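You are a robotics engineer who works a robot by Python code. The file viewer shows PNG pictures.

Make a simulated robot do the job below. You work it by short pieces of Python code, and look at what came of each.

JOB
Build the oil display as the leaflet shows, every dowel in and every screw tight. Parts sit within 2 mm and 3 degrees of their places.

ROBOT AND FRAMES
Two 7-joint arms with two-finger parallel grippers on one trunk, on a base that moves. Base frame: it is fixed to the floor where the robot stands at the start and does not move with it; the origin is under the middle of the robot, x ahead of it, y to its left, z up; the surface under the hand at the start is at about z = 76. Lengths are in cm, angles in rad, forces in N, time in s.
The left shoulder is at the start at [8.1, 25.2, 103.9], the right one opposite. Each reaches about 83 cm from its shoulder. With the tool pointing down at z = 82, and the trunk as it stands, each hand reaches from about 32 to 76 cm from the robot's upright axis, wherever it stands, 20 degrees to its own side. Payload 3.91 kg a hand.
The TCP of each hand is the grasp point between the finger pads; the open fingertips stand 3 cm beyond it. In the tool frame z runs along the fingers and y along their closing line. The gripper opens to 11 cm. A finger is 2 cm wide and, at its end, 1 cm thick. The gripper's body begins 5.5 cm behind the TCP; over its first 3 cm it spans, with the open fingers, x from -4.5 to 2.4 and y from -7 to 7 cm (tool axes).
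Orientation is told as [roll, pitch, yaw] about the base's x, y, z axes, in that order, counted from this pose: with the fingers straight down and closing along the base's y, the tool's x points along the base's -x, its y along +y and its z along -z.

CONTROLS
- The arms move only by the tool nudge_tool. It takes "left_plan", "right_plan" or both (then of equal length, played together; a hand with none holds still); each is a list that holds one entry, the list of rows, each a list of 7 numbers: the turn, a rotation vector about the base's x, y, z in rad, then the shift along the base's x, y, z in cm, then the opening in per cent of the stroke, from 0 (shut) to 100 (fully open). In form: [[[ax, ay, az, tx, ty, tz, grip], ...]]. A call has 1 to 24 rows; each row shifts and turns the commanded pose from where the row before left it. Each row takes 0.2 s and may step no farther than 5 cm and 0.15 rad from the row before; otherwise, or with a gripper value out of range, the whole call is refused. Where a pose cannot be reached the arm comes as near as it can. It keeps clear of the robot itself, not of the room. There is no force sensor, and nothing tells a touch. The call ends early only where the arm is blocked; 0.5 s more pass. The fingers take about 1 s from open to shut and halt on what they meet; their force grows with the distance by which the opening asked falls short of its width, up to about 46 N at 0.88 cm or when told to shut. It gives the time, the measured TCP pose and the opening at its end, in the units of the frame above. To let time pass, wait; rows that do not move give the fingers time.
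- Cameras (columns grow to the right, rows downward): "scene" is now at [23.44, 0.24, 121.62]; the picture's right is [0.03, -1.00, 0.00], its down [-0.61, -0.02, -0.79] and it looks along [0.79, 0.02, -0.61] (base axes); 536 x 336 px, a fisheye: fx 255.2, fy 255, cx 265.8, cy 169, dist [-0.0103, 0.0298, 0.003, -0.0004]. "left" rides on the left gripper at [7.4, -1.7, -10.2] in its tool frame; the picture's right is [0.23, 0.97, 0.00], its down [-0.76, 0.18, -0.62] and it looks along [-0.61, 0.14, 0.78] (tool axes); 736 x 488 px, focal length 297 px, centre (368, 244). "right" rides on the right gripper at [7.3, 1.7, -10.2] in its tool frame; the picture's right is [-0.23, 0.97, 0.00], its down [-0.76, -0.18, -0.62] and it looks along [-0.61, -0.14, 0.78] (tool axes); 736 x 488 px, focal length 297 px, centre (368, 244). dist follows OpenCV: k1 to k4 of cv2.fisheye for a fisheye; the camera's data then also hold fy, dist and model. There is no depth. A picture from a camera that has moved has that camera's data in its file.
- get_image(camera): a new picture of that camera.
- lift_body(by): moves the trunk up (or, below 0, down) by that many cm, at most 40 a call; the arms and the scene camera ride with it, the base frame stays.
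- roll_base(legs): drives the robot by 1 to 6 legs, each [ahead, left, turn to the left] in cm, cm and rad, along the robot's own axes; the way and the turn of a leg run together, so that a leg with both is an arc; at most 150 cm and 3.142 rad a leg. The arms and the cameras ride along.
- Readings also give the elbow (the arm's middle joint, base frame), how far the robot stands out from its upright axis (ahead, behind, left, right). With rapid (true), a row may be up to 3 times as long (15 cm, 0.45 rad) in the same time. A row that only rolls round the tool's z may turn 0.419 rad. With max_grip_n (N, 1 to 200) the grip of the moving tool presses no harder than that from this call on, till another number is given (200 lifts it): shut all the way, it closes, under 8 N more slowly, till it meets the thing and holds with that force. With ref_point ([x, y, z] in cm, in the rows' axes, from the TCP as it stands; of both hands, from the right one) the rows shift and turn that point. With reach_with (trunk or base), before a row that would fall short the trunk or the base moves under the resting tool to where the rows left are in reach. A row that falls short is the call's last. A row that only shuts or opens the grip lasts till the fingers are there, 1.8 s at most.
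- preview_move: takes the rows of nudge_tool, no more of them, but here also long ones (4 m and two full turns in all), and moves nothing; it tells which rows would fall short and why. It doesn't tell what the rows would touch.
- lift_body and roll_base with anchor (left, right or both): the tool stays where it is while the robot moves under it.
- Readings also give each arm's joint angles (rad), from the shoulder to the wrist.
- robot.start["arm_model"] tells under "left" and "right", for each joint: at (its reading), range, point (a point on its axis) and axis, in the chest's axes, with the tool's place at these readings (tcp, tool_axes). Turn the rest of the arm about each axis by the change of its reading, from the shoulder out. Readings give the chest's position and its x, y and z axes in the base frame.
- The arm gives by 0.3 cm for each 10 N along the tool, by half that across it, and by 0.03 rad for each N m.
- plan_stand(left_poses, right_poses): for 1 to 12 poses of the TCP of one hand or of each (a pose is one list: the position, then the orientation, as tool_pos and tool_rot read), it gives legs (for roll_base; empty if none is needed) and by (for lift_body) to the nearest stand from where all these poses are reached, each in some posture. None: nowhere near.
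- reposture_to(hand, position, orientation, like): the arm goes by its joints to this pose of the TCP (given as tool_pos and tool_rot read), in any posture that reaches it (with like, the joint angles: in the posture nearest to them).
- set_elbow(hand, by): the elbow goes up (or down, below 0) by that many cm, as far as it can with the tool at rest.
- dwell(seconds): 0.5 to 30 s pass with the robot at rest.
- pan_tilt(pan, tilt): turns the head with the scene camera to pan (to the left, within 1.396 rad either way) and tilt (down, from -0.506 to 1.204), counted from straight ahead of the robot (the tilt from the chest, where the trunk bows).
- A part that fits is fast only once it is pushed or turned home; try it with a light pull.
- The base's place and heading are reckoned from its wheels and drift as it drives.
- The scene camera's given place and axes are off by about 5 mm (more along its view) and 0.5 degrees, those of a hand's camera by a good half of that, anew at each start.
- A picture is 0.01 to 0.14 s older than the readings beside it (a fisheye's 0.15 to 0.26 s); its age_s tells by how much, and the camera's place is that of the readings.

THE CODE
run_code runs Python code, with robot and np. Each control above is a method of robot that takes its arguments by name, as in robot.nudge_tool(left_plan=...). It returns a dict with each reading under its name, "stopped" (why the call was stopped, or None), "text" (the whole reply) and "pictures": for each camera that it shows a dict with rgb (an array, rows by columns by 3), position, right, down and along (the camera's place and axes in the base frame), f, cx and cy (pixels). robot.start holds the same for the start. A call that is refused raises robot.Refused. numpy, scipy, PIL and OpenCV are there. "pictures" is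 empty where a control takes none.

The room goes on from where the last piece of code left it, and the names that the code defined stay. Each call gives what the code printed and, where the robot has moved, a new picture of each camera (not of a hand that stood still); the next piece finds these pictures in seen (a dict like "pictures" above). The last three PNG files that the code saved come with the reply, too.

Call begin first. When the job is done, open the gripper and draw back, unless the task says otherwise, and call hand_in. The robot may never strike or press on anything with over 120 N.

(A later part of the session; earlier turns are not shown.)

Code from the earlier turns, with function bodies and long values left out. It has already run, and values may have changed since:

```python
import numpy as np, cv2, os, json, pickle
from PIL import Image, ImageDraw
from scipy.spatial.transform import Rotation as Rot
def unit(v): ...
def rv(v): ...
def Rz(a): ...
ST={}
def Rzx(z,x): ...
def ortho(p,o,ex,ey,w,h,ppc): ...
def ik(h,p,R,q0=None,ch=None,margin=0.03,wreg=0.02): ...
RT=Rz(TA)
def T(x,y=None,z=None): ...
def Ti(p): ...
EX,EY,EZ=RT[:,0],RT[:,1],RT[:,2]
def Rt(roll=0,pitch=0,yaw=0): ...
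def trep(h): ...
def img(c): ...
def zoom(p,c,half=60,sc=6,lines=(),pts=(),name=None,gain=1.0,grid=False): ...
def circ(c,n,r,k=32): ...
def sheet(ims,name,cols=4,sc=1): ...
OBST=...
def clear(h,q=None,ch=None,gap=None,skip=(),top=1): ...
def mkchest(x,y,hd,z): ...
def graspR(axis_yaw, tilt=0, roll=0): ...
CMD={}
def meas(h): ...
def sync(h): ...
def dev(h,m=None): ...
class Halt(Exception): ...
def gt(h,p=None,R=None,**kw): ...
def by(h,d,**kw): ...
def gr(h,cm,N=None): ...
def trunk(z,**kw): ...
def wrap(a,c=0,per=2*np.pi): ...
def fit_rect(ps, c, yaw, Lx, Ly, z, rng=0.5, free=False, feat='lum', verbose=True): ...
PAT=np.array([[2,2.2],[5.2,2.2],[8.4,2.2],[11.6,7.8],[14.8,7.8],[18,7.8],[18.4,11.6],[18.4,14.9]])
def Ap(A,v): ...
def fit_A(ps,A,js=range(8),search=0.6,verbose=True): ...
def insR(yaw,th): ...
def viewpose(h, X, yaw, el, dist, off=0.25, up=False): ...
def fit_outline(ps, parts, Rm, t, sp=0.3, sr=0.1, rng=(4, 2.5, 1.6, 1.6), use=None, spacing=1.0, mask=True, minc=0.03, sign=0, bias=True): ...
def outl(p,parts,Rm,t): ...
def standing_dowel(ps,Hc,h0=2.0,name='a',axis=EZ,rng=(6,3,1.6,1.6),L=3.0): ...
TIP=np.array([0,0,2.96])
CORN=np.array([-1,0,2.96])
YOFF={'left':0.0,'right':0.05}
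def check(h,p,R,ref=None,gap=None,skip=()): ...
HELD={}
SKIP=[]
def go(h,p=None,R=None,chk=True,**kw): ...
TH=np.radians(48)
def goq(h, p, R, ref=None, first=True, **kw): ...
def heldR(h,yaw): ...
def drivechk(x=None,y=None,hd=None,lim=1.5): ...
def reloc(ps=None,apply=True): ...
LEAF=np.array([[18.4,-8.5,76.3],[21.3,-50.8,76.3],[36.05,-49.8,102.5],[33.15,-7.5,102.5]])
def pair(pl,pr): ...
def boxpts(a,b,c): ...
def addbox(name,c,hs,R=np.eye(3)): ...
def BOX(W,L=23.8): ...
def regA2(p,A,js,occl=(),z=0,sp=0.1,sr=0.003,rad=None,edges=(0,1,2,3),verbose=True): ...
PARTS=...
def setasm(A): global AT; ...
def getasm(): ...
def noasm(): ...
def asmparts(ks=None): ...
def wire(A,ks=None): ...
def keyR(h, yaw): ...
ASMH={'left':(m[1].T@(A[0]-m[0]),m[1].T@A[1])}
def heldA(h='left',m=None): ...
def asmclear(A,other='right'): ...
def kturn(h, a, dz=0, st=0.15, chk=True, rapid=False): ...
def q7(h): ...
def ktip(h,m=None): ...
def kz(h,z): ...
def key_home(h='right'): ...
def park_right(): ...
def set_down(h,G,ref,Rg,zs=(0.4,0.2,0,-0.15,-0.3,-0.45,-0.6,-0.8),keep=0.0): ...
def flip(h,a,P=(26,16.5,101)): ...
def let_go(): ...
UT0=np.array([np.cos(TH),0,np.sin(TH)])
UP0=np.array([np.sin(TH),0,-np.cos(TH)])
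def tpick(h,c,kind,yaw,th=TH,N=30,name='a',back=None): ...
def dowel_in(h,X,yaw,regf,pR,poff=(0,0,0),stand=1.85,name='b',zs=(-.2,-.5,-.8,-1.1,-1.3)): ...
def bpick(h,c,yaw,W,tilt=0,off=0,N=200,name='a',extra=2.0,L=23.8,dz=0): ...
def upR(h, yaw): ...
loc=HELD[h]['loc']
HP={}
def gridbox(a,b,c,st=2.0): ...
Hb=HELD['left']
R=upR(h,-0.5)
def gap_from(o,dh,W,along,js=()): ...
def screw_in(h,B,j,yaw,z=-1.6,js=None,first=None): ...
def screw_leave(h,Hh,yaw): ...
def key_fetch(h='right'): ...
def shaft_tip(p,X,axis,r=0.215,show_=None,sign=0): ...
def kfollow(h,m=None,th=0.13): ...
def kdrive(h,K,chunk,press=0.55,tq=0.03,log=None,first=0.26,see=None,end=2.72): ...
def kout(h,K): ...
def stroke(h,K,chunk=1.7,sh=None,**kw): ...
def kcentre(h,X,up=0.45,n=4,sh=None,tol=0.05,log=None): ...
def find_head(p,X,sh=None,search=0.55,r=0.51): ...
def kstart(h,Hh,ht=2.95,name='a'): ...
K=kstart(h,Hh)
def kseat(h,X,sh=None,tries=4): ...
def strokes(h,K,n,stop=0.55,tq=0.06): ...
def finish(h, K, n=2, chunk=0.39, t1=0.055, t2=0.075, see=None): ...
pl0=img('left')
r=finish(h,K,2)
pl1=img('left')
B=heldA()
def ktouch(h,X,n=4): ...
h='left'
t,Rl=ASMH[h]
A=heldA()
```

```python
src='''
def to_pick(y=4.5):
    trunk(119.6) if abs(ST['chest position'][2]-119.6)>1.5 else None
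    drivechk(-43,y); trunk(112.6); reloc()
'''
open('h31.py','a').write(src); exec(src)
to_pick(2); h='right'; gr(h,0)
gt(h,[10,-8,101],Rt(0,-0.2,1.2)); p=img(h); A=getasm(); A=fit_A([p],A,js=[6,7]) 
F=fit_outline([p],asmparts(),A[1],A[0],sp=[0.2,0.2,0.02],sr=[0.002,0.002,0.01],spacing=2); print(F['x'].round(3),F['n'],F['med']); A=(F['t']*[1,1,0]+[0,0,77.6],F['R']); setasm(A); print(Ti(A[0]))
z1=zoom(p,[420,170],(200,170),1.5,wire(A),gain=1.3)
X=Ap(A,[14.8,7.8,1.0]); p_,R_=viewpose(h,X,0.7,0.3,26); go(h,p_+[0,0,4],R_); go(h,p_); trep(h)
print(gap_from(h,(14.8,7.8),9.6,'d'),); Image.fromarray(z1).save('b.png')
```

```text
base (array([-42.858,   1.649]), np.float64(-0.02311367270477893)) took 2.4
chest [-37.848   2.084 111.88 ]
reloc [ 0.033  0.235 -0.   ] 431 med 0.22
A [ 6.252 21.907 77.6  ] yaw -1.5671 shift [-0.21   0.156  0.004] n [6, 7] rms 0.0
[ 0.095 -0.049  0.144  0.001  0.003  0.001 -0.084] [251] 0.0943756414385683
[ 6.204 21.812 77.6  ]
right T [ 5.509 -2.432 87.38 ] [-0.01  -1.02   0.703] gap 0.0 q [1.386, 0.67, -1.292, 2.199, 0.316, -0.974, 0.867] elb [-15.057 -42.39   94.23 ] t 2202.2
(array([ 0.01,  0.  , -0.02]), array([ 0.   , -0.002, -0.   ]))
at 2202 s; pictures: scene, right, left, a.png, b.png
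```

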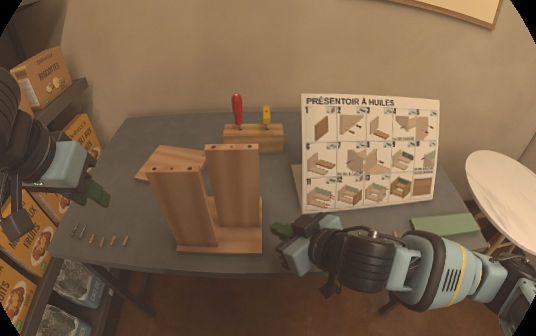

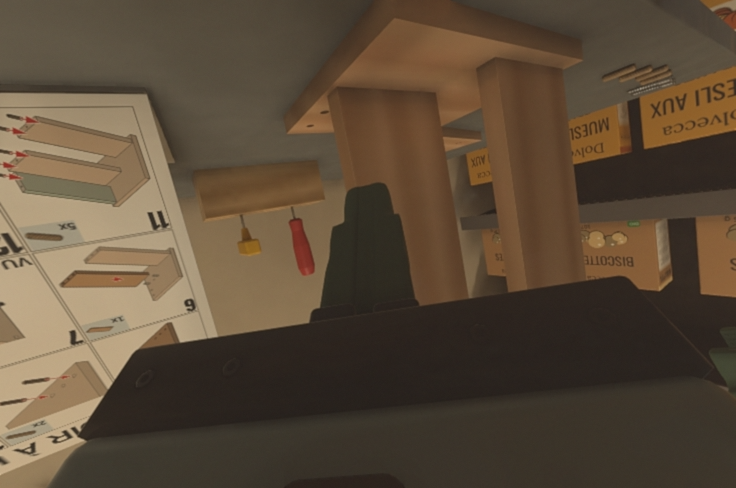

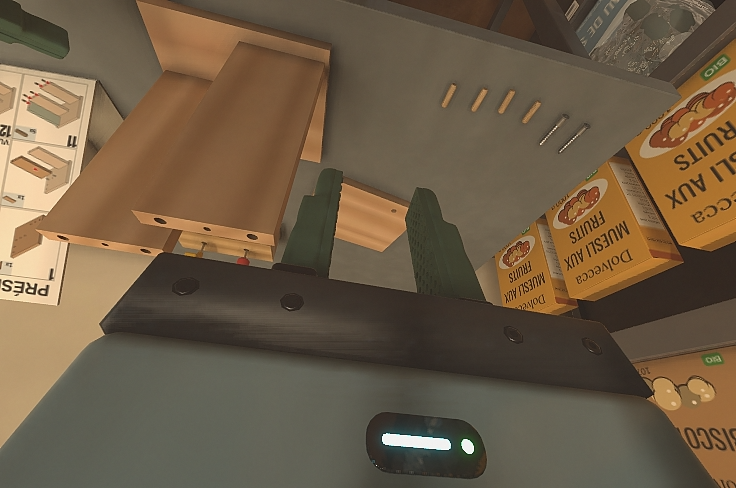

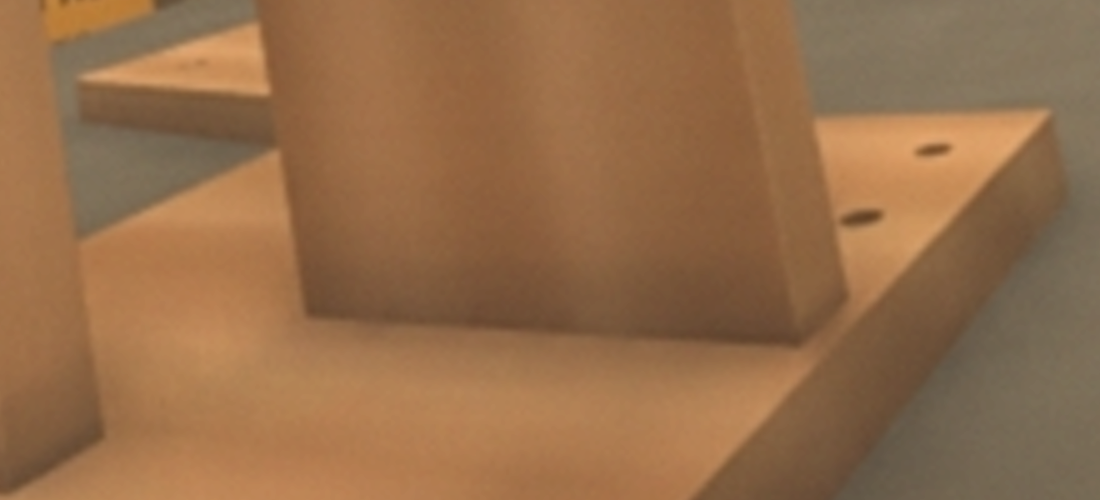

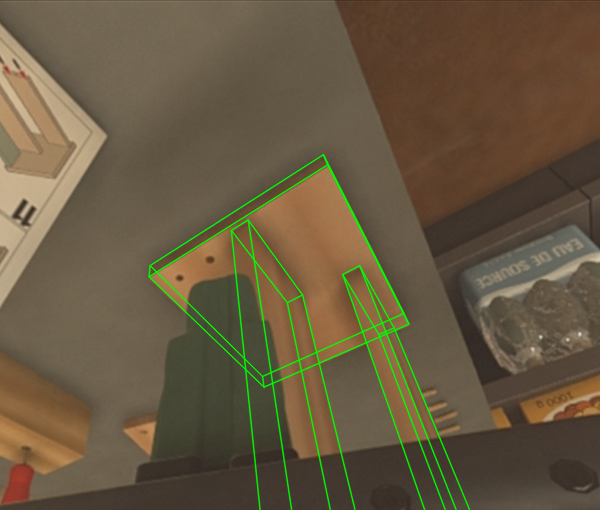

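```python
H6=Ap(A,[*PAT[6],0]); print(Ti(H6)); tp_=CORN+UP0*0.36+UT0*2.38
def chk2(h,p,R,ref,ch,gap,seed):
    q,e=ik(h,np.array(p)-R@ref,R,seed,ch); return round(e,2),clear(h,q,ch,gap,skip=['A'],top=2),q.round(2)
seed=[1.7,0.4,-1.4,1.3,1.6,-1.0,-0.8]
for bx,dy in ((-43,0),(-35,0),(-35,5)):
    ch=mkchest(bx,2,0,112.3); A2=(A[0]+EY*dy,A[1]); setasm(A2); Hx=H6+EY*dy; print('base',bx,'shift',dy)
    for yaw in (1.45,1.57,1.7,1.9): print('  ins',yaw,chk2(h,Hx-[0,0,0.8],insR(yaw,TH),tp_,ch,2.5,seed))
    for yaw,tilt in ((1.57,0.7),(1.8,0.6),(2.2,0.45),(2.6,0.35),(3.14,0.35)): print('  press',yaw,tilt,chk2(h,Hx+[0,0,1.8],graspR(yaw,tilt),TIP+[0.85,0,0],ch,0,seed))
setasm(A)
```

```text
[17.891  3.468 77.567]
base -43 shift 0
  ins 1.45 (np.float64(0.0), [(-0.0, 's2', 'finger'), (0.2, 'leaflet', 'body')], array([ 1.64,  0.35, -1.34,  1.2 ,  1.68, -0.93, -0.82]))
  ins 1.57 (np.float64(0.0), [(-0.1, 'leaflet', 'body'), (0.2, 's2', 'finger')], array([ 1.64,  0.3 , -1.3 ,  1.09,  1.75, -1.03, -1.01]))
  ins 1.7 (np.float64(0.0), [(0.5, 'leaflet', 'body'), (0.5, 's2', 'finger')], array([ 1.65,  0.24, -1.27,  0.95,  1.81, -1.15, -1.21]))
  ins 1.9 (np.float64(0.0), [(-1.8, 'leaflet', 'cam'), (0.8, 's2', 'finger')], array([ 1.7 ,  0.09, -1.23,  0.65,  1.85, -1.35, -1.51]))
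  press 1.57 0.7 (np.float64(0.0), [(0.4, 's2', 'body'), (1.4, 'leaflet', 'body')], array([ 1.68,  0.28, -1.32,  1.1 ,  1.73, -1.05, -0.95]))
  press 1.8 0.6 (np.float64(0.0), [(0.3, 's2', 'body'), (1.6, 'leaflet', 'cam')], array([ 1.74,  0.16, -1.33,  0.89,  1.76, -1.25, -1.21]))
  press 2.2 0.45 (np.float64(0.0), [(-1.7, 'leaflet', 'cam'), (0.0, 's2', 'body')], array([ 1.83, -0.09, -1.37,  0.48,  1.71, -1.5 , -1.69]))
  press 2.6 0.35 (np.float64(0.69), [(-0.7, 's2', 'body'), (0.6, 'leaflet', 'cam')], array([ 1.89, -0.27, -1.58,  0.19,  1.79, -1.57, -2.15]))
  press 3.14 0.35 (np.float64(2.28), [(-2.8, 's2', 'fore'), (5.2, 'leaflet', 'body')], array([ 1.9 , -0.32, -1.61,  0.19,  1.68, -1.64, -2.63]))
base -35 shift 0
  ins 1.45 (np.float64(0.0), [(-0.0, 's2', 'finger'), (0.2, 'leaflet', 'body')], array([ 1.59,  0.51, -1.4 ,  1.61,  1.49, -0.85, -0.52]))
  ins 1.57 (np.float64(0.0), [(-0.1, 'leaflet', 'body'), (0.2, 's2', 'finger')], array([ 1.6 ,  0.49, -1.39,  1.53,  1.62, -0.91, -0.73]))
  ins 1.7 (np.float64(0.0), [(0.5, 'leaflet', 'body'), (0.5, 's2', 'finger')], array([ 1.6 ,  0.44, -1.36,  1.43,  1.72, -1.01, -0.93]))
  ins 1.9 (np.float64(0.0), [(-1.8, 'leaflet', 'cam'), (0.8, 's2', 'finger')], array([ 1.61,  0.36, -1.32,  1.27,  1.81, -1.18, -1.19]))
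  press 1.57 0.7 (np.float64(0.0), [(0.4, 's2', 'body'), (1.4, 'leaflet', 'body')], array([ 1.65,  0.46, -1.4 ,  1.54,  1.6 , -0.94, -0.66]))
  press 1.8 0.6 (np.float64(0.0), [(0.3, 's2', 'body'), (1.6, 'leaflet', 'cam')], array([ 1.7 ,  0.37, -1.41,  1.4 ,  1.69, -1.13, -0.9 ]))
  press 2.2 0.45 (np.float64(0.0), [(-1.7, 'leaflet', 'cam'), (0.0, 's2', 'body')], array([ 1.78,  0.22, -1.46,  1.2 ,  1.72, -1.37, -1.28]))
  press 2.6 0.35 (np.float64(0.0), [(-0.2, 's2', 'body'), (0.9, 'leaflet', 'cam')], array([ 1.83,  0.11, -1.5 ,  1.08,  1.69, -1.51, -1.65]))
  press 3.14 0.35 (np.float64(0.0), [(0.7, 's2', 'fore'), (4.7, 'leaflet', 'body')], array([ 1.85, -0.03, -1.54,  0.9 ,  1.66, -1.67, -2.21]))
base -35 shift 5
  ins 1.45 (np.float64(0.0), [(-0.0, 's2', 'finger'), (4.4, 'leaflet', 'cam')], array([ 1.6 ,  0.39, -1.41,  1.54,  1.43, -0.84, -0.44]))
  ins 1.57 (np.float64(0.0), [(0.2, 's2', 'finger'), (2.7, 'leaflet', 'cam')], array([ 1.62,  0.36, -1.41,  1.46,  1.57, -0.89, -0.66]))
  ins 1.7 (np.float64(0.0), [(0.5, 's2', 'finger'), (0.8, 'leaflet', 'cam')], array([ 1.62,  0.32, -1.38,  1.36,  1.68, -0.99, -0.87]))
  ins 1.9 (np.float64(0.0), [(-1.6, 'leaflet', 'cam'), (0.8, 's2', 'finger')], array([ 1.63,  0.24, -1.34,  1.19,  1.79, -1.15, -1.15]))
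  press 1.57 0.7 (np.float64(0.0), [(0.4, 's2', 'body'), (3.8, 'leaflet', 'cam')], array([ 1.66,  0.33, -1.42,  1.46,  1.55, -0.93, -0.59]))
  press 1.8 0.6 (np.float64(0.0), [(0.3, 's2', 'body'), (2.1, 'leaflet', 'cam')], array([ 1.71,  0.24, -1.42,  1.3 ,  1.66, -1.11, -0.87]))
  press 2.2 0.45 (np.float64(0.0), [(0.0, 's2', 'body'), (2.4, 'leaflet', 'cam')], array([ 1.78,  0.07, -1.45,  1.07,  1.7 , -1.37, -1.27]))
  press 2.6 0.35 (np.float64(0.0), [(-0.2, 's2', 'body'), (5.9, 'leaflet', 'cam')], array([ 1.83, -0.05, -1.5 ,  0.91,  1.68, -1.52, -1.66]))
  press 3.14 0.35 (np.float64(0.0), [(0.2, 's2', 'fore'), (6.9, 's1', 'body')], array([ 1.85, -0.22, -1.53,  0.64,  1.64, -1.68, -2.27]))
at 2202 s; pictures: none, as the robot has not moved
```

```python
src='''
def turn_asm(h,ang,shift=(0,0),dh=(11.8,7.8),yaw=None,depth=3.6,part='s2'):
    A=getasm(); X=Ap(A,[*dh,23.8]); d=RT.T@A[1][:,0]; y0=np.arctan2(d[1],d[0]); y0=wrap(y0,yaw,np.pi); R=graspR(y0); ref=np.array([0,YOFF[h],0]); gr(h,3.4)
    goq(h,X+[0,0,5],R,ref=ref); p=img(h)
    F=fit_outline([p],asmparts(),A[1],A[0],sp=[0.2,0.2,0.02],sr=[0.002,0.002,0.01],spacing=2,rng=(6,4,2.5,1.6)); print(F['x'].round(3),F['n'],F['med'])
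    zoom(p,[368,160],(260,160),1.6,wire((F['t'],F['R'])),gain=1.2,name='a')
    if np.linalg.norm(F['x'][:2])>0.7: raise Halt()
    X=Ap((F['t'],F['R']),[*dh,23.8]); X[2]=101.4; A=(F['t']*[1,1,0]+[0,0,77.6],F['R']); SKIP[:]=list(PARTS)
    go(h,X+[0,0,4],ref=ref); go(h,X-[0,0,depth],ref=ref,step=2); gr(h,2.0,N=200); w=gr(h,0); m=meas(h); print('gap',w,dev(h,m)); ASMH[h]=(m[1].T@(A[0]-m[0]),m[1].T@A[1]); z0=m[0][2]
    if abs(w-1.6)>0.15: raise Halt()
    p0,R0_=CMD[h]; c=min([c for b in np.linspace(0,1,9) for c in asmclear(heldA(h,(m[0]+RT@[shift[0]*b,shift[1]*b,0]+[0,0,1.2],Rz(ang*b)@m[1])),'left' if h=='right' else 'right') if c[1]!='table']); print(c)
    if c[0]<1: raise Halt()
    by(h,[0,0,1.2],step=0.6,free=False); go(h,CMD[h][0]+RT@[shift[0],shift[1],0],Rz(ang)@CMD[h][1],astep=0.1,step=2,free=False)
    for dz in (-0.7,-0.3,-0.2,-0.15): by(h,[0,0,dz],free=False,chk=False)
    m=meas(h); print('down',round(m[0][2]-z0,2),dev(h,m)); A=heldA(h,m); d=RT.T@A[1][:,0]; setasm((A[0]*[1,1,0]+[0,0,77.6],RT@Rz(np.arctan2(d[1],d[0]))))
    gr(h,2.0); gr(h,3.4); sync(h); by(h,[0,0,8.5],step=2); SKIP[:]=[]; return getasm()
'''
open('h31.py','a').write(src); exec(src)
gt(h,[4,-6,100],Rt(0,-0.5,0.9)); gt(h,[8,-2,108],Rt(0,-0.1,1.3)); A=turn_asm(h,-np.pi/2,yaw=1.57); print(Ti(A[0]))
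gt(h,[4,-2,104],Rt(0,-0.3,0.6)); p=img(h); A=fit_A([p],A,js=[6,7])
F=fit_outline([p],asmparts(),A[1],A[0],sp=[0.2,0.2,0.02],sr=[0.002,0.002,0.01],spacing=2); print(F['x'].round(3),F['n'],F['med']); zoom(p,[368,160],(260,160),1.6,wire(A),gain=1.2,name='b'); setasm(A)
H6=Ap(A,[*PAT[6],0]); print(Ti(H6))
for yaw in (0.4,0.7,1.0): print('  ins',yaw,chk2(h,H6-[0,0,0.8],insR(yaw,TH),tp_,None,2.5,seed))
for yaw,tilt in ((0.5,0.5),(0.8,0.5),(0.8,0.4),(1.1,0.45)): print('  press',yaw,tilt,chk2(h,H6+[0,0,1.8],graspR(yaw,tilt),TIP+[0.85,0,0],None,0,seed))
```

```text
DEV right [-0.383 -1.04   0.1  ] [ 0.007 -0.    -0.017] ["right hand out of reach, approached as far as the arm can: row 4 (row 4: the arm would meet the robot's body; short by 1.0 cm and 0.017 rad)"]
right T [ 13.693   8.947 106.48 ] [ 0.    -0.007  1.558] gap 3.39 q [2.299, -0.204, -1.429, 0.778, 1.663, -1.784, -0.567] elb [ -5.149 -14.216 118.19 ] t 2208.5
Traceback (most recent call last):
  File "code207", line 19, in <module>
    gt(h,[4,-6,100],Rt(0,-0.5,0.9)); gt(h,[8,-2,108],Rt(0,-0.1,1.3)); A=turn_asm(h,-np.pi/2,yaw=1.57); print(Ti(A[0]))
                                                                        ~~~~~~~~^^^^^^^^^^^^^^^^^^^^^
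Halt
at 2209 s; pictures: scene, right
```

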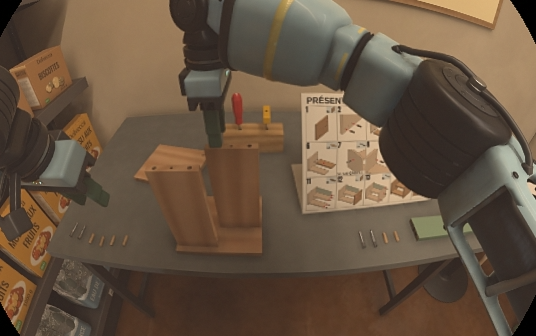

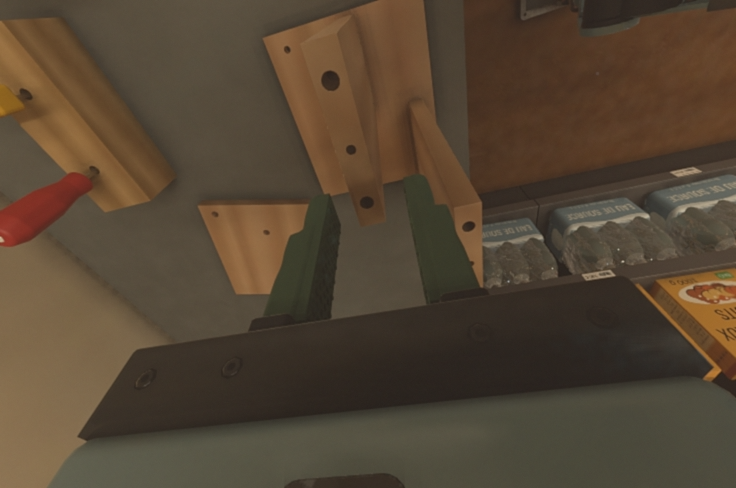

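```python
gt(h,[6,-8,109],Rt(0,-0.2,0.9)); drivechk(-42.5,7); gt(h,[2,-16,107],Rt(0,-0.3,0.2)); reloc(); gt(h,[8,-2,108],Rt(0,-0.1,1.3))
A=turn_asm(h,-np.pi/2,yaw=1.57); print(Ti(A[0]))
gt(h,[4,-2,104],Rt(0,-0.3,0.6)); p=img(h); A=fit_A([p],A,js=[6,7])
F=fit_outline([p],asmparts(),A[1],A[0],sp=[0.2,0.2,0.02],sr=[0.002,0.002,0.01],spacing=2); print(F['x'].round(3),F['n'],F['med']); zoom(p,[368,160],(260,160),1.6,wire(A),gain=1.2,name='b'); setasm(A)
H6=Ap(A,[*PAT[6],0]); print(Ti(H6))
for yaw in (0.4,0.7,1.0): print('  ins',yaw,chk2(h,H6-[0,0,0.8],insR(yaw,TH),tp_,None,2.5,seed))
for yaw,tilt in ((0.5,0.5),(0.8,0.5),(0.8,0.4),(1.1,0.45)): print('  press',yaw,tilt,chk2(h,H6+[0,0,1.8],graspR(yaw,tilt),TIP+[0.85,0,0],None,0,seed))
```

```text
base (array([-42.265,   7.354]), np.float64(-0.014915971190756494)) took 1.5
reloc [ 0.05   0.154 -0.002] 543 med 0.22
[ 0.168 -0.066 -0.031 -0.001 -0.001 -0.001  0.229] [285] 0.08060741835593466
gap 1.58 (array([ 0.021, -0.049, -0.125]), array([-0.002,  0.003, -0.001]))
(2.8, 'Bflat')
down 0.09 (array([ 0.041, -0.074,  0.111]), array([ 0.002,  0.   , -0.002]))
[25.918 17.606 77.6  ]
A [26.005 17.624 77.6  ] yaw -3.1411 shift [ 0.086  0.018 -0.003] n [6, 7] rms 0.02
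[-0.091 -0.317  0.001 -0.009  0.001 -0.     0.085] [266] 0.17575580912036728
[ 7.611  6.015 77.6  ]
  ins 0.4 (np.float64(0.0), [(0.9, 's2', 'finger'), (7.2, 'table', 'body')], array([ 1.7 ,  0.45, -1.7 ,  2.04,  0.41, -1.26,  1.37]))
  ins 0.7 (np.float64(0.0), [(1.5, 's2', 'finger'), (7.2, 'table', 'body')], array([ 1.59,  0.56, -1.55,  2.03,  0.53, -1.03,  0.92]))
  ins 1.0 (np.float64(0.0), [(2.1, 's2', 'finger'), (6.1, 'table', 'cam')], array([ 1.5 ,  0.61, -1.39,  1.95,  0.84, -0.89,  0.36]))
  press 0.5 0.5 (np.float64(0.0), [(0.2, 's2', 'body'), (10.0, 'table', 'body')], array([ 1.75,  0.41, -1.58,  1.91,  0.81, -1.28,  1.06]))
  press 0.8 0.5 (np.float64(0.0), [(0.9, 's2', 'body'), (10.0, 'table', 'body')], array([ 1.67,  0.46, -1.46,  1.88,  0.91, -1.2 ,  0.63]))
  press 0.8 0.4 (np.float64(0.0), [(-0.1, 's2', 'body'), (10.5, 's1', 'body')], array([ 1.72,  0.41, -1.49,  1.82,  1.02, -1.26,  0.61]))
  press 1.1 0.45 (np.float64(0.0), [(1.0, 's2', 'body'), (10.2, 'table', 'body')], array([ 1.66,  0.45, -1.41,  1.8 ,  1.11, -1.18,  0.2 ]))
at 2232 s; pictures: scene, right, left, a.png, b.png
```

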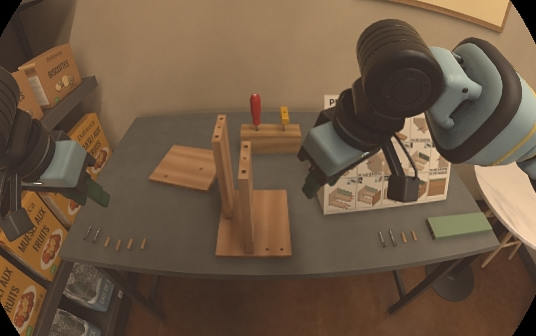

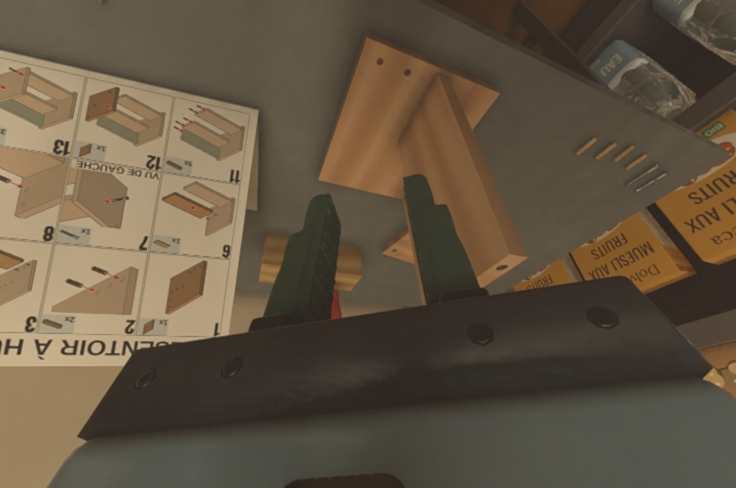

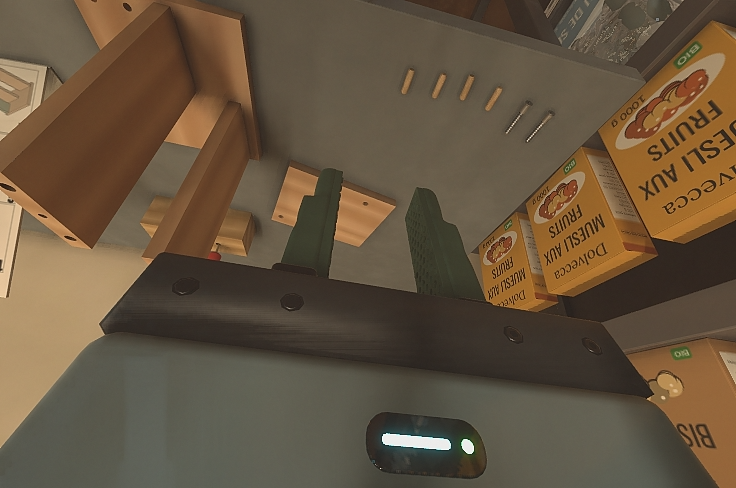

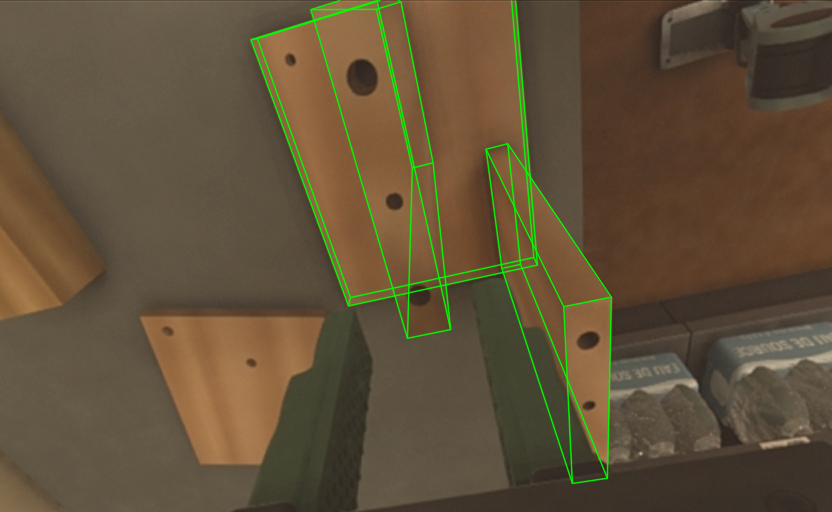

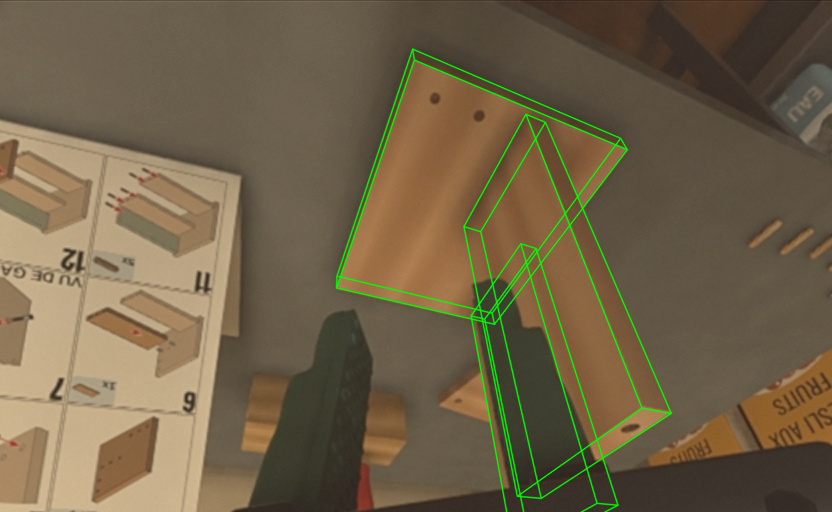

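```python
print(chk2(h,H6+[0,0,1.8],graspR(1.35,0.52),TIP+[0.85,0,0],None,0,seed))
gt(h,[2,-24,98],Rt(0,-0.4,0.3)); tpick(h,[9.5,-29.2],'d',0.0)
tip=HELD[h]['tip']; by(h,[-3,0,9]); goq(h,H6+RT@[-4,-9,9],heldR(h,1.1),ref=tip); SKIP[:]=['A']
OCC=[(asmparts(['s1','s2']),A[1],A[0])]
dowel_in(h,H6,1.1,lambda p:regA2(p,A,[6,7],OCC),graspR(1.35,0.52),poff=(0.85,0,0))
by(h,[-1,-3,3]); p=regA2(img(h),A,[7],OCC); standing_dowel([p],H6,1.85,name='c')
```

```text
(np.float64(0.0), [(1.7, 's2', 'finger'), (9.3, 'table', 'cam')], array([ 1.68,  0.49, -1.44,  1.75,  1.3 , -1.06, -0.15]))
{'c': array([  9.286, -29.346,  76.4  ]), 'yaw': np.float64(3.137), 'L': np.float64(2.961), 'r': np.float64(0.414), 'rms': np.float64(0.075)}
gap 0.65 0.65
in hand [0.909 0.061 4.542] [ 0.    0.01 -0.07  0.   -0.   -0.   -1.18] [29]
 reg right [6, 7] [21, 24, 20] [ 0.14  0.05 -0.1 ] [ 0.    -0.     0.001] med 0.1
 move [-0.1  -0.   -1.53]
 reg right [6, 7] [22, 24, 20] [0.13 0.02 0.05] [ 0.001 -0.     0.001] med 0.1
 move [ 0.   -0.06 -0.62]
 reg right [6, 7] [24, 24, 20] [ 0.23 -0.01 -0.02] [ 0.002 -0.001  0.001] med 0.13
 rest [-0.01  -0.065  0.334]
  cmd -0.20 at -0.23  -1 N [-0.    0.02];  cmd -0.50 at -0.36  6 N [ 0.02 -0.01];  cmd -0.80 at -0.47  15 N [ 0.08 -0.03];  cmd -1.10 at -0.63  21 N [0.02 0.1 ];  cmd -1.30 at -0.69  27 N [0.02 0.09];
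  cmd 1.91 at 2.47  18 N [-0.03  0.  ];  cmd 1.45 at 2.29  27 N [ 0.   -0.08];  cmd 1.05 at 2.03  32 N [0.04 0.06];  cmd 0.70 at 2.14  47 N [ 0.02 -0.01];
 reg right [7] [21, 24, 20] [ 0.08  0.11 -0.05] [-0.  0.  0.] med 0.09
stands out 1.85 [ 0.   -0.   -0.   -0.   -0.    0.   -0.03] [38]
at 2264 s; pictures: scene, right, a.png, b.png, c.png
```

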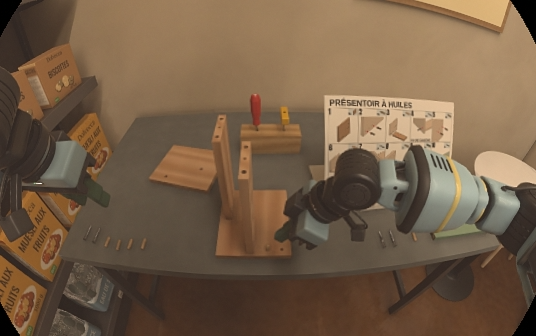

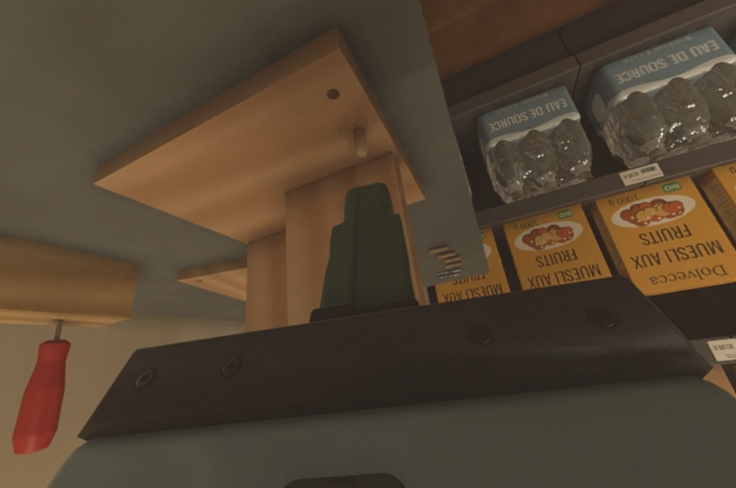

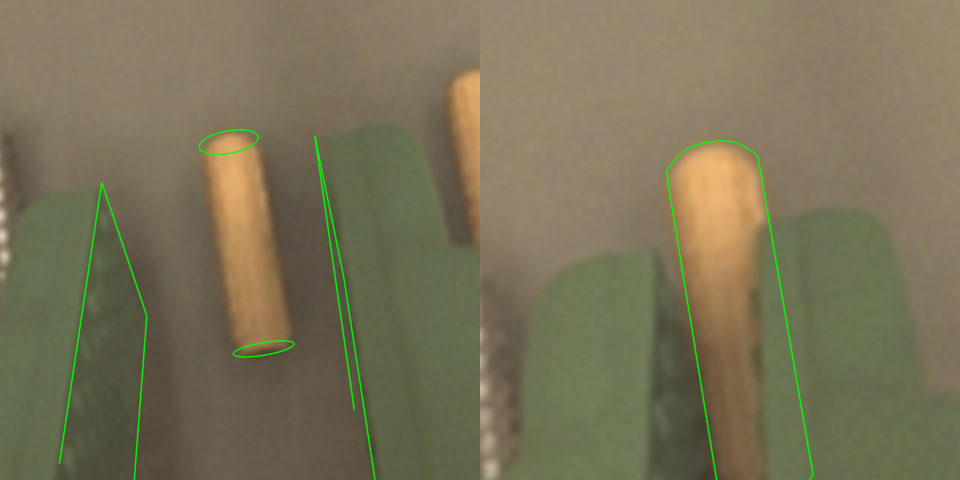

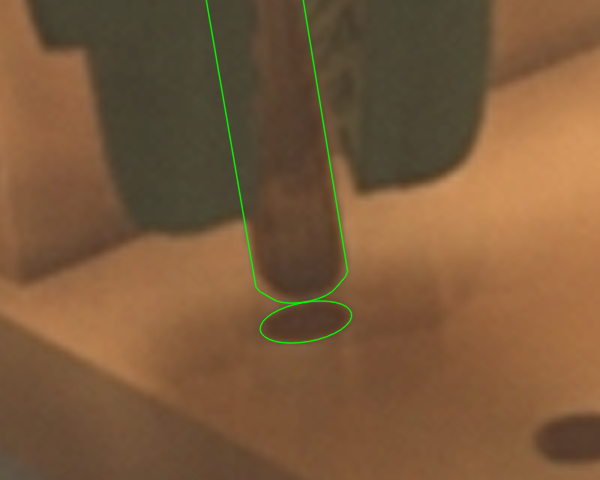

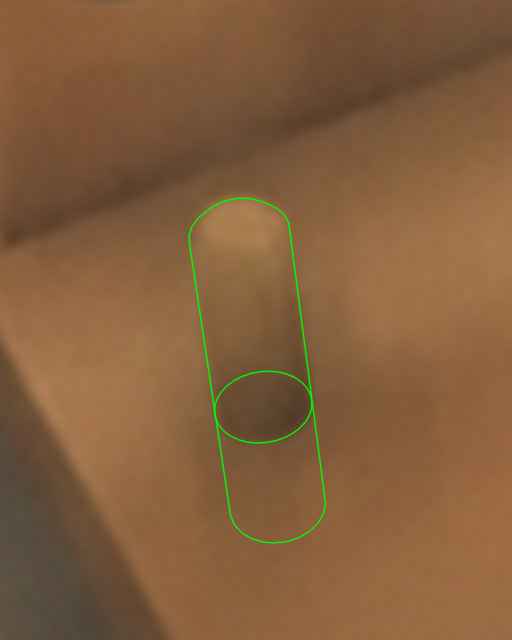

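```python
addbox('d6',Ti(H6)+[0,0,1],[0.4,0.4,1]); SKIP[:]=[]
by(h,[-2,-6,6]); gt(h,[3,-36,97],Rt(0,-0.75,0)); trep(h); p=img(h)
o=T(LEAF[3]); e1=RT@unit(LEAF[1]-LEAF[0]); e2=RT@unit(LEAF[0]-LEAF[3])
a=ortho(p,o+e1*16+e2*11,e1,e2,27,19,45); Image.fromarray(np.clip(a*1.25,0,255).astype(np.uint8)).save('a.png')
gt(h,[6,-38,92],Rt(0,-0.2,-0.9)); p=img(h); trep(h); zoom(p,T(10.7,-46,77),(200,140),2.2,name='b',gain=1.3)
```

```text
right T [  2.929 -35.891  97.   ] [ 0.    -0.752  0.001] gap 0.0 q [1.845, 1.66, -1.354, 2.302, 1.068, -0.962, 0.792] elb [-36.801 -51.746 111.47 ] t 2267.5
right T [  6.07  -37.945  91.94 ] [ 0.    -0.195 -0.9  ] gap 0.0 q [1.939, 1.258, -1.428, 1.848, 1.342, -1.576, 1.468] elb [-23.692 -49.102 110.   ] t 2269.7
at 2270 s; pictures: scene, right, a.png, b.png
```

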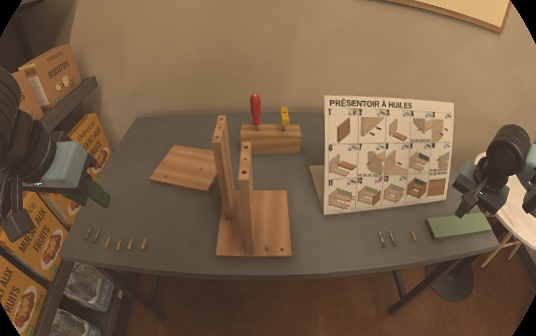

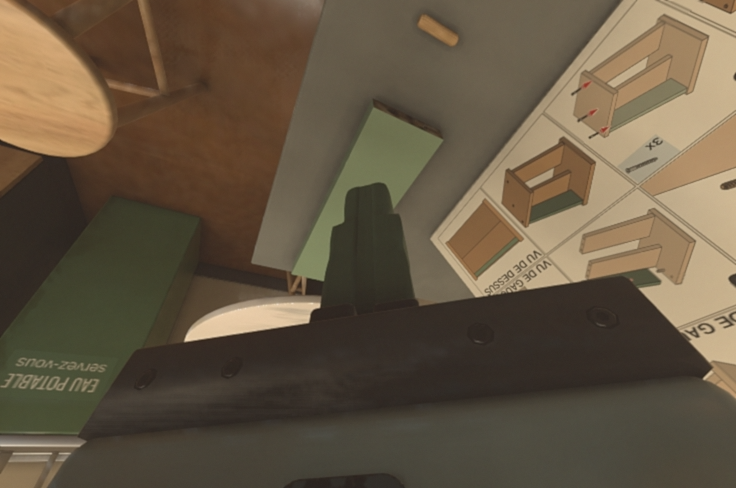

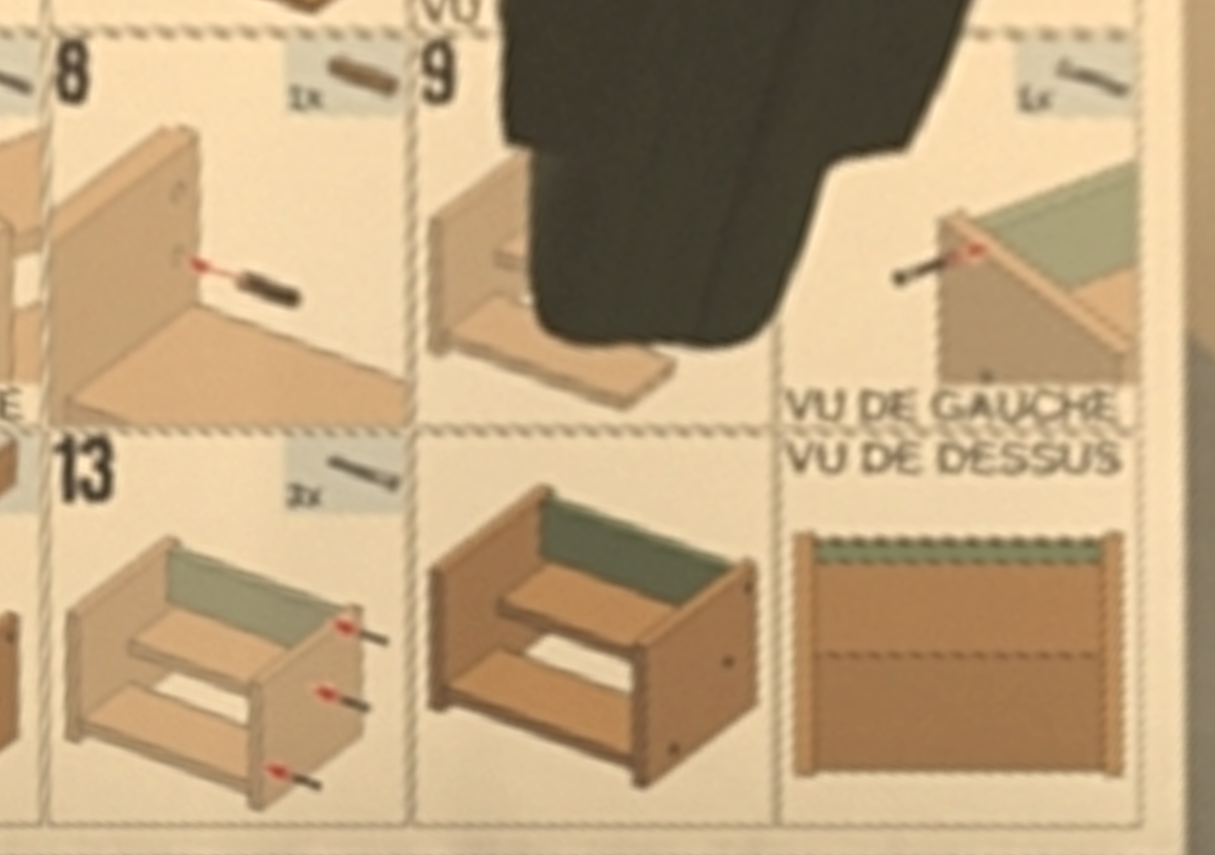

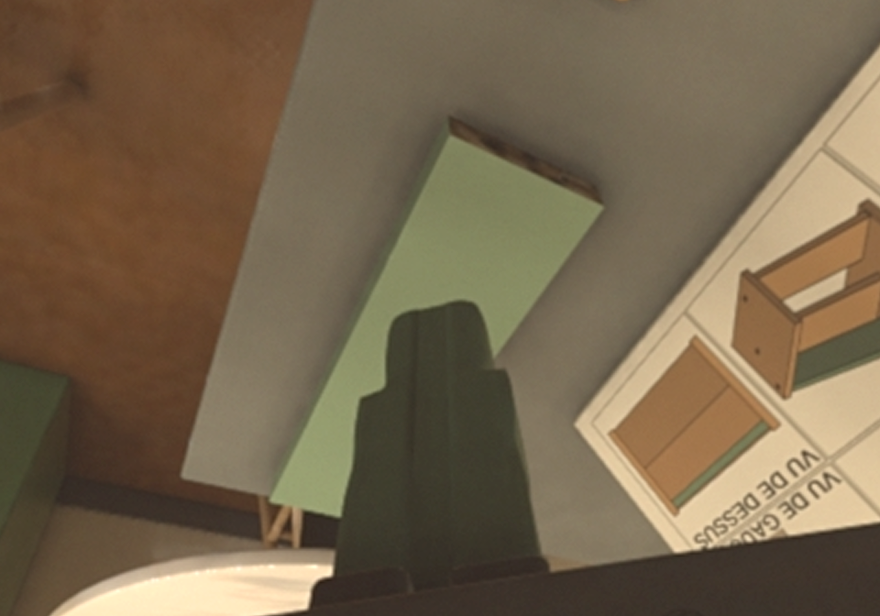

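```python
gr(h,8.6); goq(h,T(10.5,-48,92),graspR(1.57)); p=img(h); trep(h)
x,Ln=fit_rect([p],[10.7,-50.5],1.57,23.8,6.6,77.6,rng=1.0); zoom(p,[368,160],(260,160),1.6,Ln,name='b',gain=1.3)
bpick(h,x[:2],x[2],6.6,tilt=0,off=-1.0); Hb=HELD[h]; loc=Hb['loc']; HP[h]=loc+gridbox([-11.9,11.9],[-3.3,3.3],[-.8,.8])@Hb['Rb'].T
gt(h,[6,-44,92],ref=loc); gt(h,[3,-22,102],Rz(-0.6)@CMD[h][1],ref=loc); trep(h)
R=upR(h,0.9); print(check(h,T(5,0,100),R,loc,gap=6.6))
```

```text
right T [ 10.496 -48.017  92.07 ] [ 0.002 -0.005  1.579] gap 8.61 q [2.042, 1.148, -1.51, 1.246, 1.553, -1.592, -1.497] elb [-20.331 -47.419 110.6  ] t 2273.8
rect [ 10.517 -50.463   1.561  23.8     6.6  ] edges [(0, 17), (2, 19), (3, 24)] med 0.13
creep [ 10.5 -51.5  80. ] [(6.1, 'leaflet', 'finger'), (11.7, 'table', 'body')] q [ 1.87  1.11 -1.55  1.08  1.56 -1.39 -1.61]
Traceback (most recent call last):
  File "code211", line 3, in <module>
    bpick(h,x[:2],x[2],6.6,tilt=0,off=-1.0); Hb=HELD[h]; loc=Hb['loc']; HP[h]=loc+gridbox([-11.9,11.9],[-3.3,3.3],[-.8,.8])@Hb['Rb'].T
    ~~~~~^^^^^^^^^^^^^^^^^^^^^^^^^^^^^^^^^^
ValueError: need at least one array to concatenate
at 2276 s; pictures: scene, right, b.png
```

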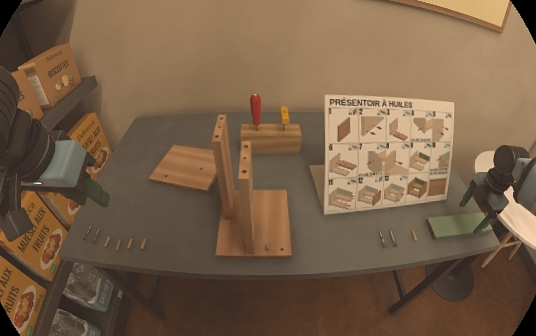

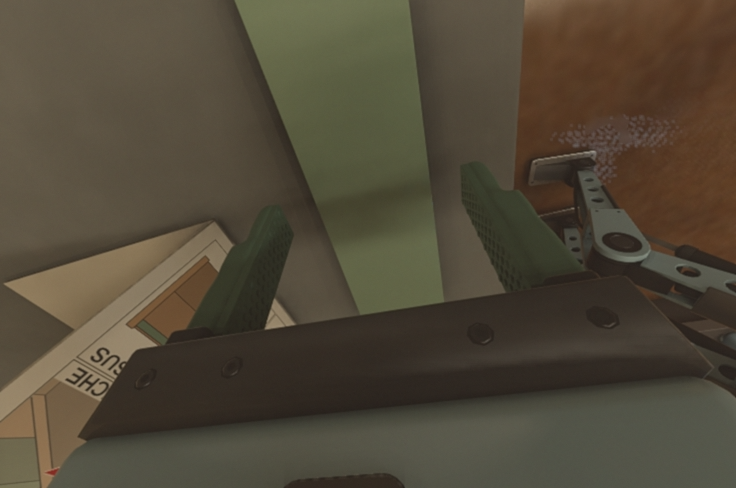

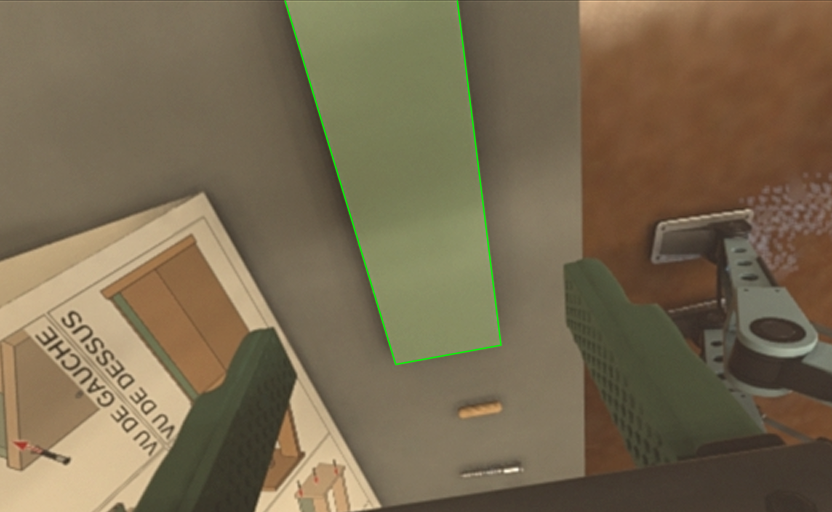

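```python
s9=open('h9.py').read(); i0=s9.index('def fit_rect'); fr=s9[i0:]
fr=fr.replace("return np.concatenate([linedist(p,C[i],C[(i+1)%4],uv) for p,i,uv in E])","return np.concatenate([linedist(p,C[i],C[(i+1)%4],uv) for p,i,uv in E]+[(y[:2]-np.array(c)[:2])*0.3])")
open('h31.py','a').write('\n'+fr); exec(fr)
bpick(h,x[:2],x[2],6.6,tilt=0,off=-1.0); Hb=HELD[h]; loc=Hb['loc']; HP[h]=loc+gridbox([-11.9,11.9],[-3.3,3.3],[-.8,.8])@Hb['Rb'].T
gt(h,[6,-44,92],ref=loc); gt(h,[3,-22,102],Rz(-0.6)@CMD[h][1],ref=loc); trep(h)
R=upR(h,0.9); print(check(h,T(5,0,100),R,loc,gap=6.6))
```

```text
creep [ 10.5 -51.5  80. ] [(6.1, 'leaflet', 'finger'), (11.7, 'table', 'body')] q [ 1.87  1.11 -1.55  1.08  1.56 -1.39 -1.6 ]
rect [ 10.656 -50.464   1.561  23.8     6.6  ] edges [(0, 18), (2, 19)] med 0.14
gap 6.54 6.54
right T [  2.348 -22.837 104.39 ] [0.002 0.002 0.96 ] gap 6.54 q [2.204, 1.014, -1.367, 1.957, 1.761, -1.84, -0.002] elb [-17.014 -45.245 114.72 ] t 2284.4
(np.float64(0.001128549431892247), (7.3, 's2', 'finger'), array([ 0.84,  0.75, -0.62,  2.33,  0.64, -0.43,  0.24]))
at 2284 s; pictures: scene, right, a.png
```

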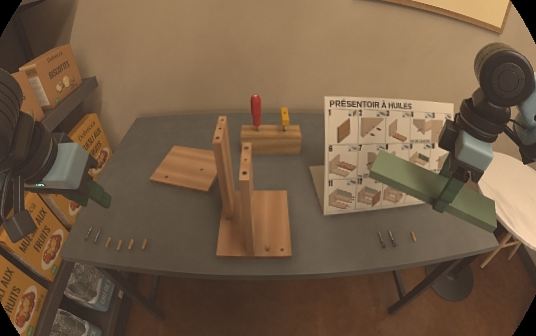

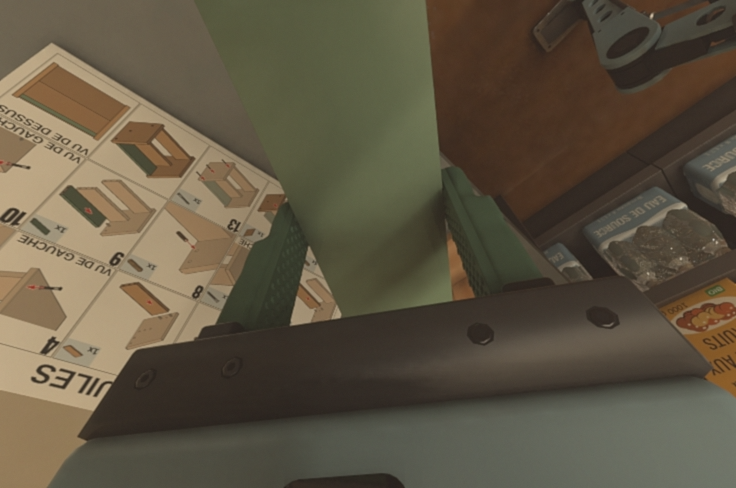

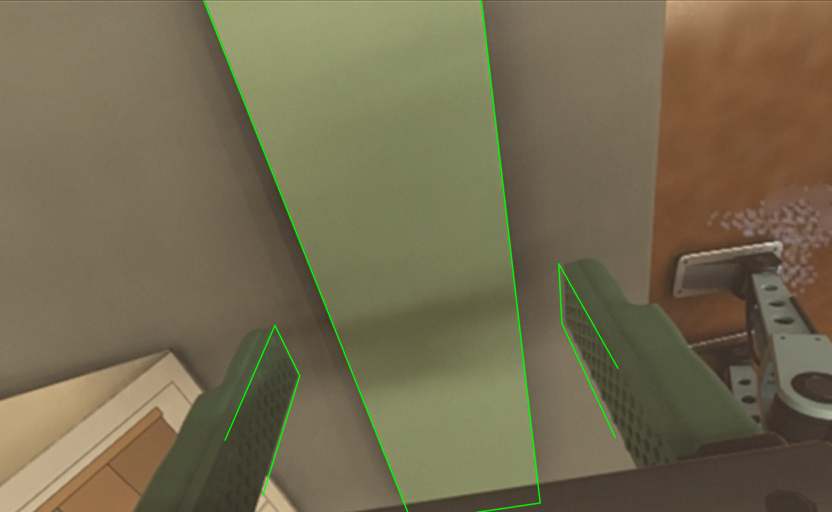

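```python
Rm_=rv(0.5*Rot.from_matrix(R@CMD[h][1].T).as_rotvec())@CMD[h][1]
gt(h,[5,-8,103],Rm_,ref=loc); gt(h,[6,0,99],R,ref=loc,step=3,astep=0.1); trep(h)
def hboard(h,p=None):
    m=meas(h) if p is None else (p['tp'],p['tR']); Rb=m[1]@HELD[h]['Rb']; c=m[0]+m[1]@HELD[h]['loc']; up=Rb[:,0]*np.sign(Rb[2,0])
    return Rzx(up,Rb[:,1]),c-up*11.9
Rm,t=hboard(h); topc=t+Rm[:,2]*23.8; print(Ti(topc),RT.T@Rm)
gr('left',3.6); gt('left',[4,26,116],Rt(0,-0.4,-0.9)); pl=img('left'); z1=zoom(pl,topc-[0,0,8],(120,150),2,outl(pl,BOX(6.6),Rm,t),gain=1.2)
go('left',topc+RT@[-1,6,6.5],graspR(0.9-np.pi/2)); go('left',topc+[0,0,4.5]); trep('left')
pl,pr=pair(img('left'),img('right')); Rm,t=hboard(h,pr)
F=fit_outline([pl],BOX(6.6),Rm,t,sp=0.3,sr=0.01,spacing=2,rng=(8,4,2)); print(F['x'].round(3),F['n'],F['med'])
Lt=[(boxpts([-3.3,3.3],[-.8,.8],[23.8])[[0,1,3,2,0]]@F['R'].T+F['t'])]+[circ(F['t']+F['R']@[o_,0,23.8],F['R'][:,2],r_) for o_,r_ in ((1.65,.4),(-1.65,.25))]
sheet([z1,zoom(pl,[368,150],(120,120),2.5,outl(pl,BOX(6.6),F['R'],F['t'])+Lt,gain=1.3)],'a')
```

```text
right T [ 4.501 -1.91  97.96 ] [ 2.408 -1.567 -1.508] gap 6.54 q [1.105, 0.911, -0.941, 2.297, 0.131, -0.297, 0.876] elb [-22.894 -43.203  93.53 ] t 2288.5
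[  5.955  -0.141 110.906] [[-0.784 -0.621  0.001]
 [ 0.621 -0.784 -0.002]
 [ 0.002 -0.001  1.   ]]
left T [  5.895  -0.142 115.31 ] [ 0.001 -0.001 -0.668] gap 3.62 q [2.522, -0.056, -1.445, 1.114, 1.932, -1.845, 0.595] elb [ -5.375  26.893 125.19 ] t 2293.1
[-0.067  0.008 -0.147  0.003  0.003 -0.004 -0.079] [140] 0.15209278282339844
at 2293 s; pictures: scene, right, left, a.png
```

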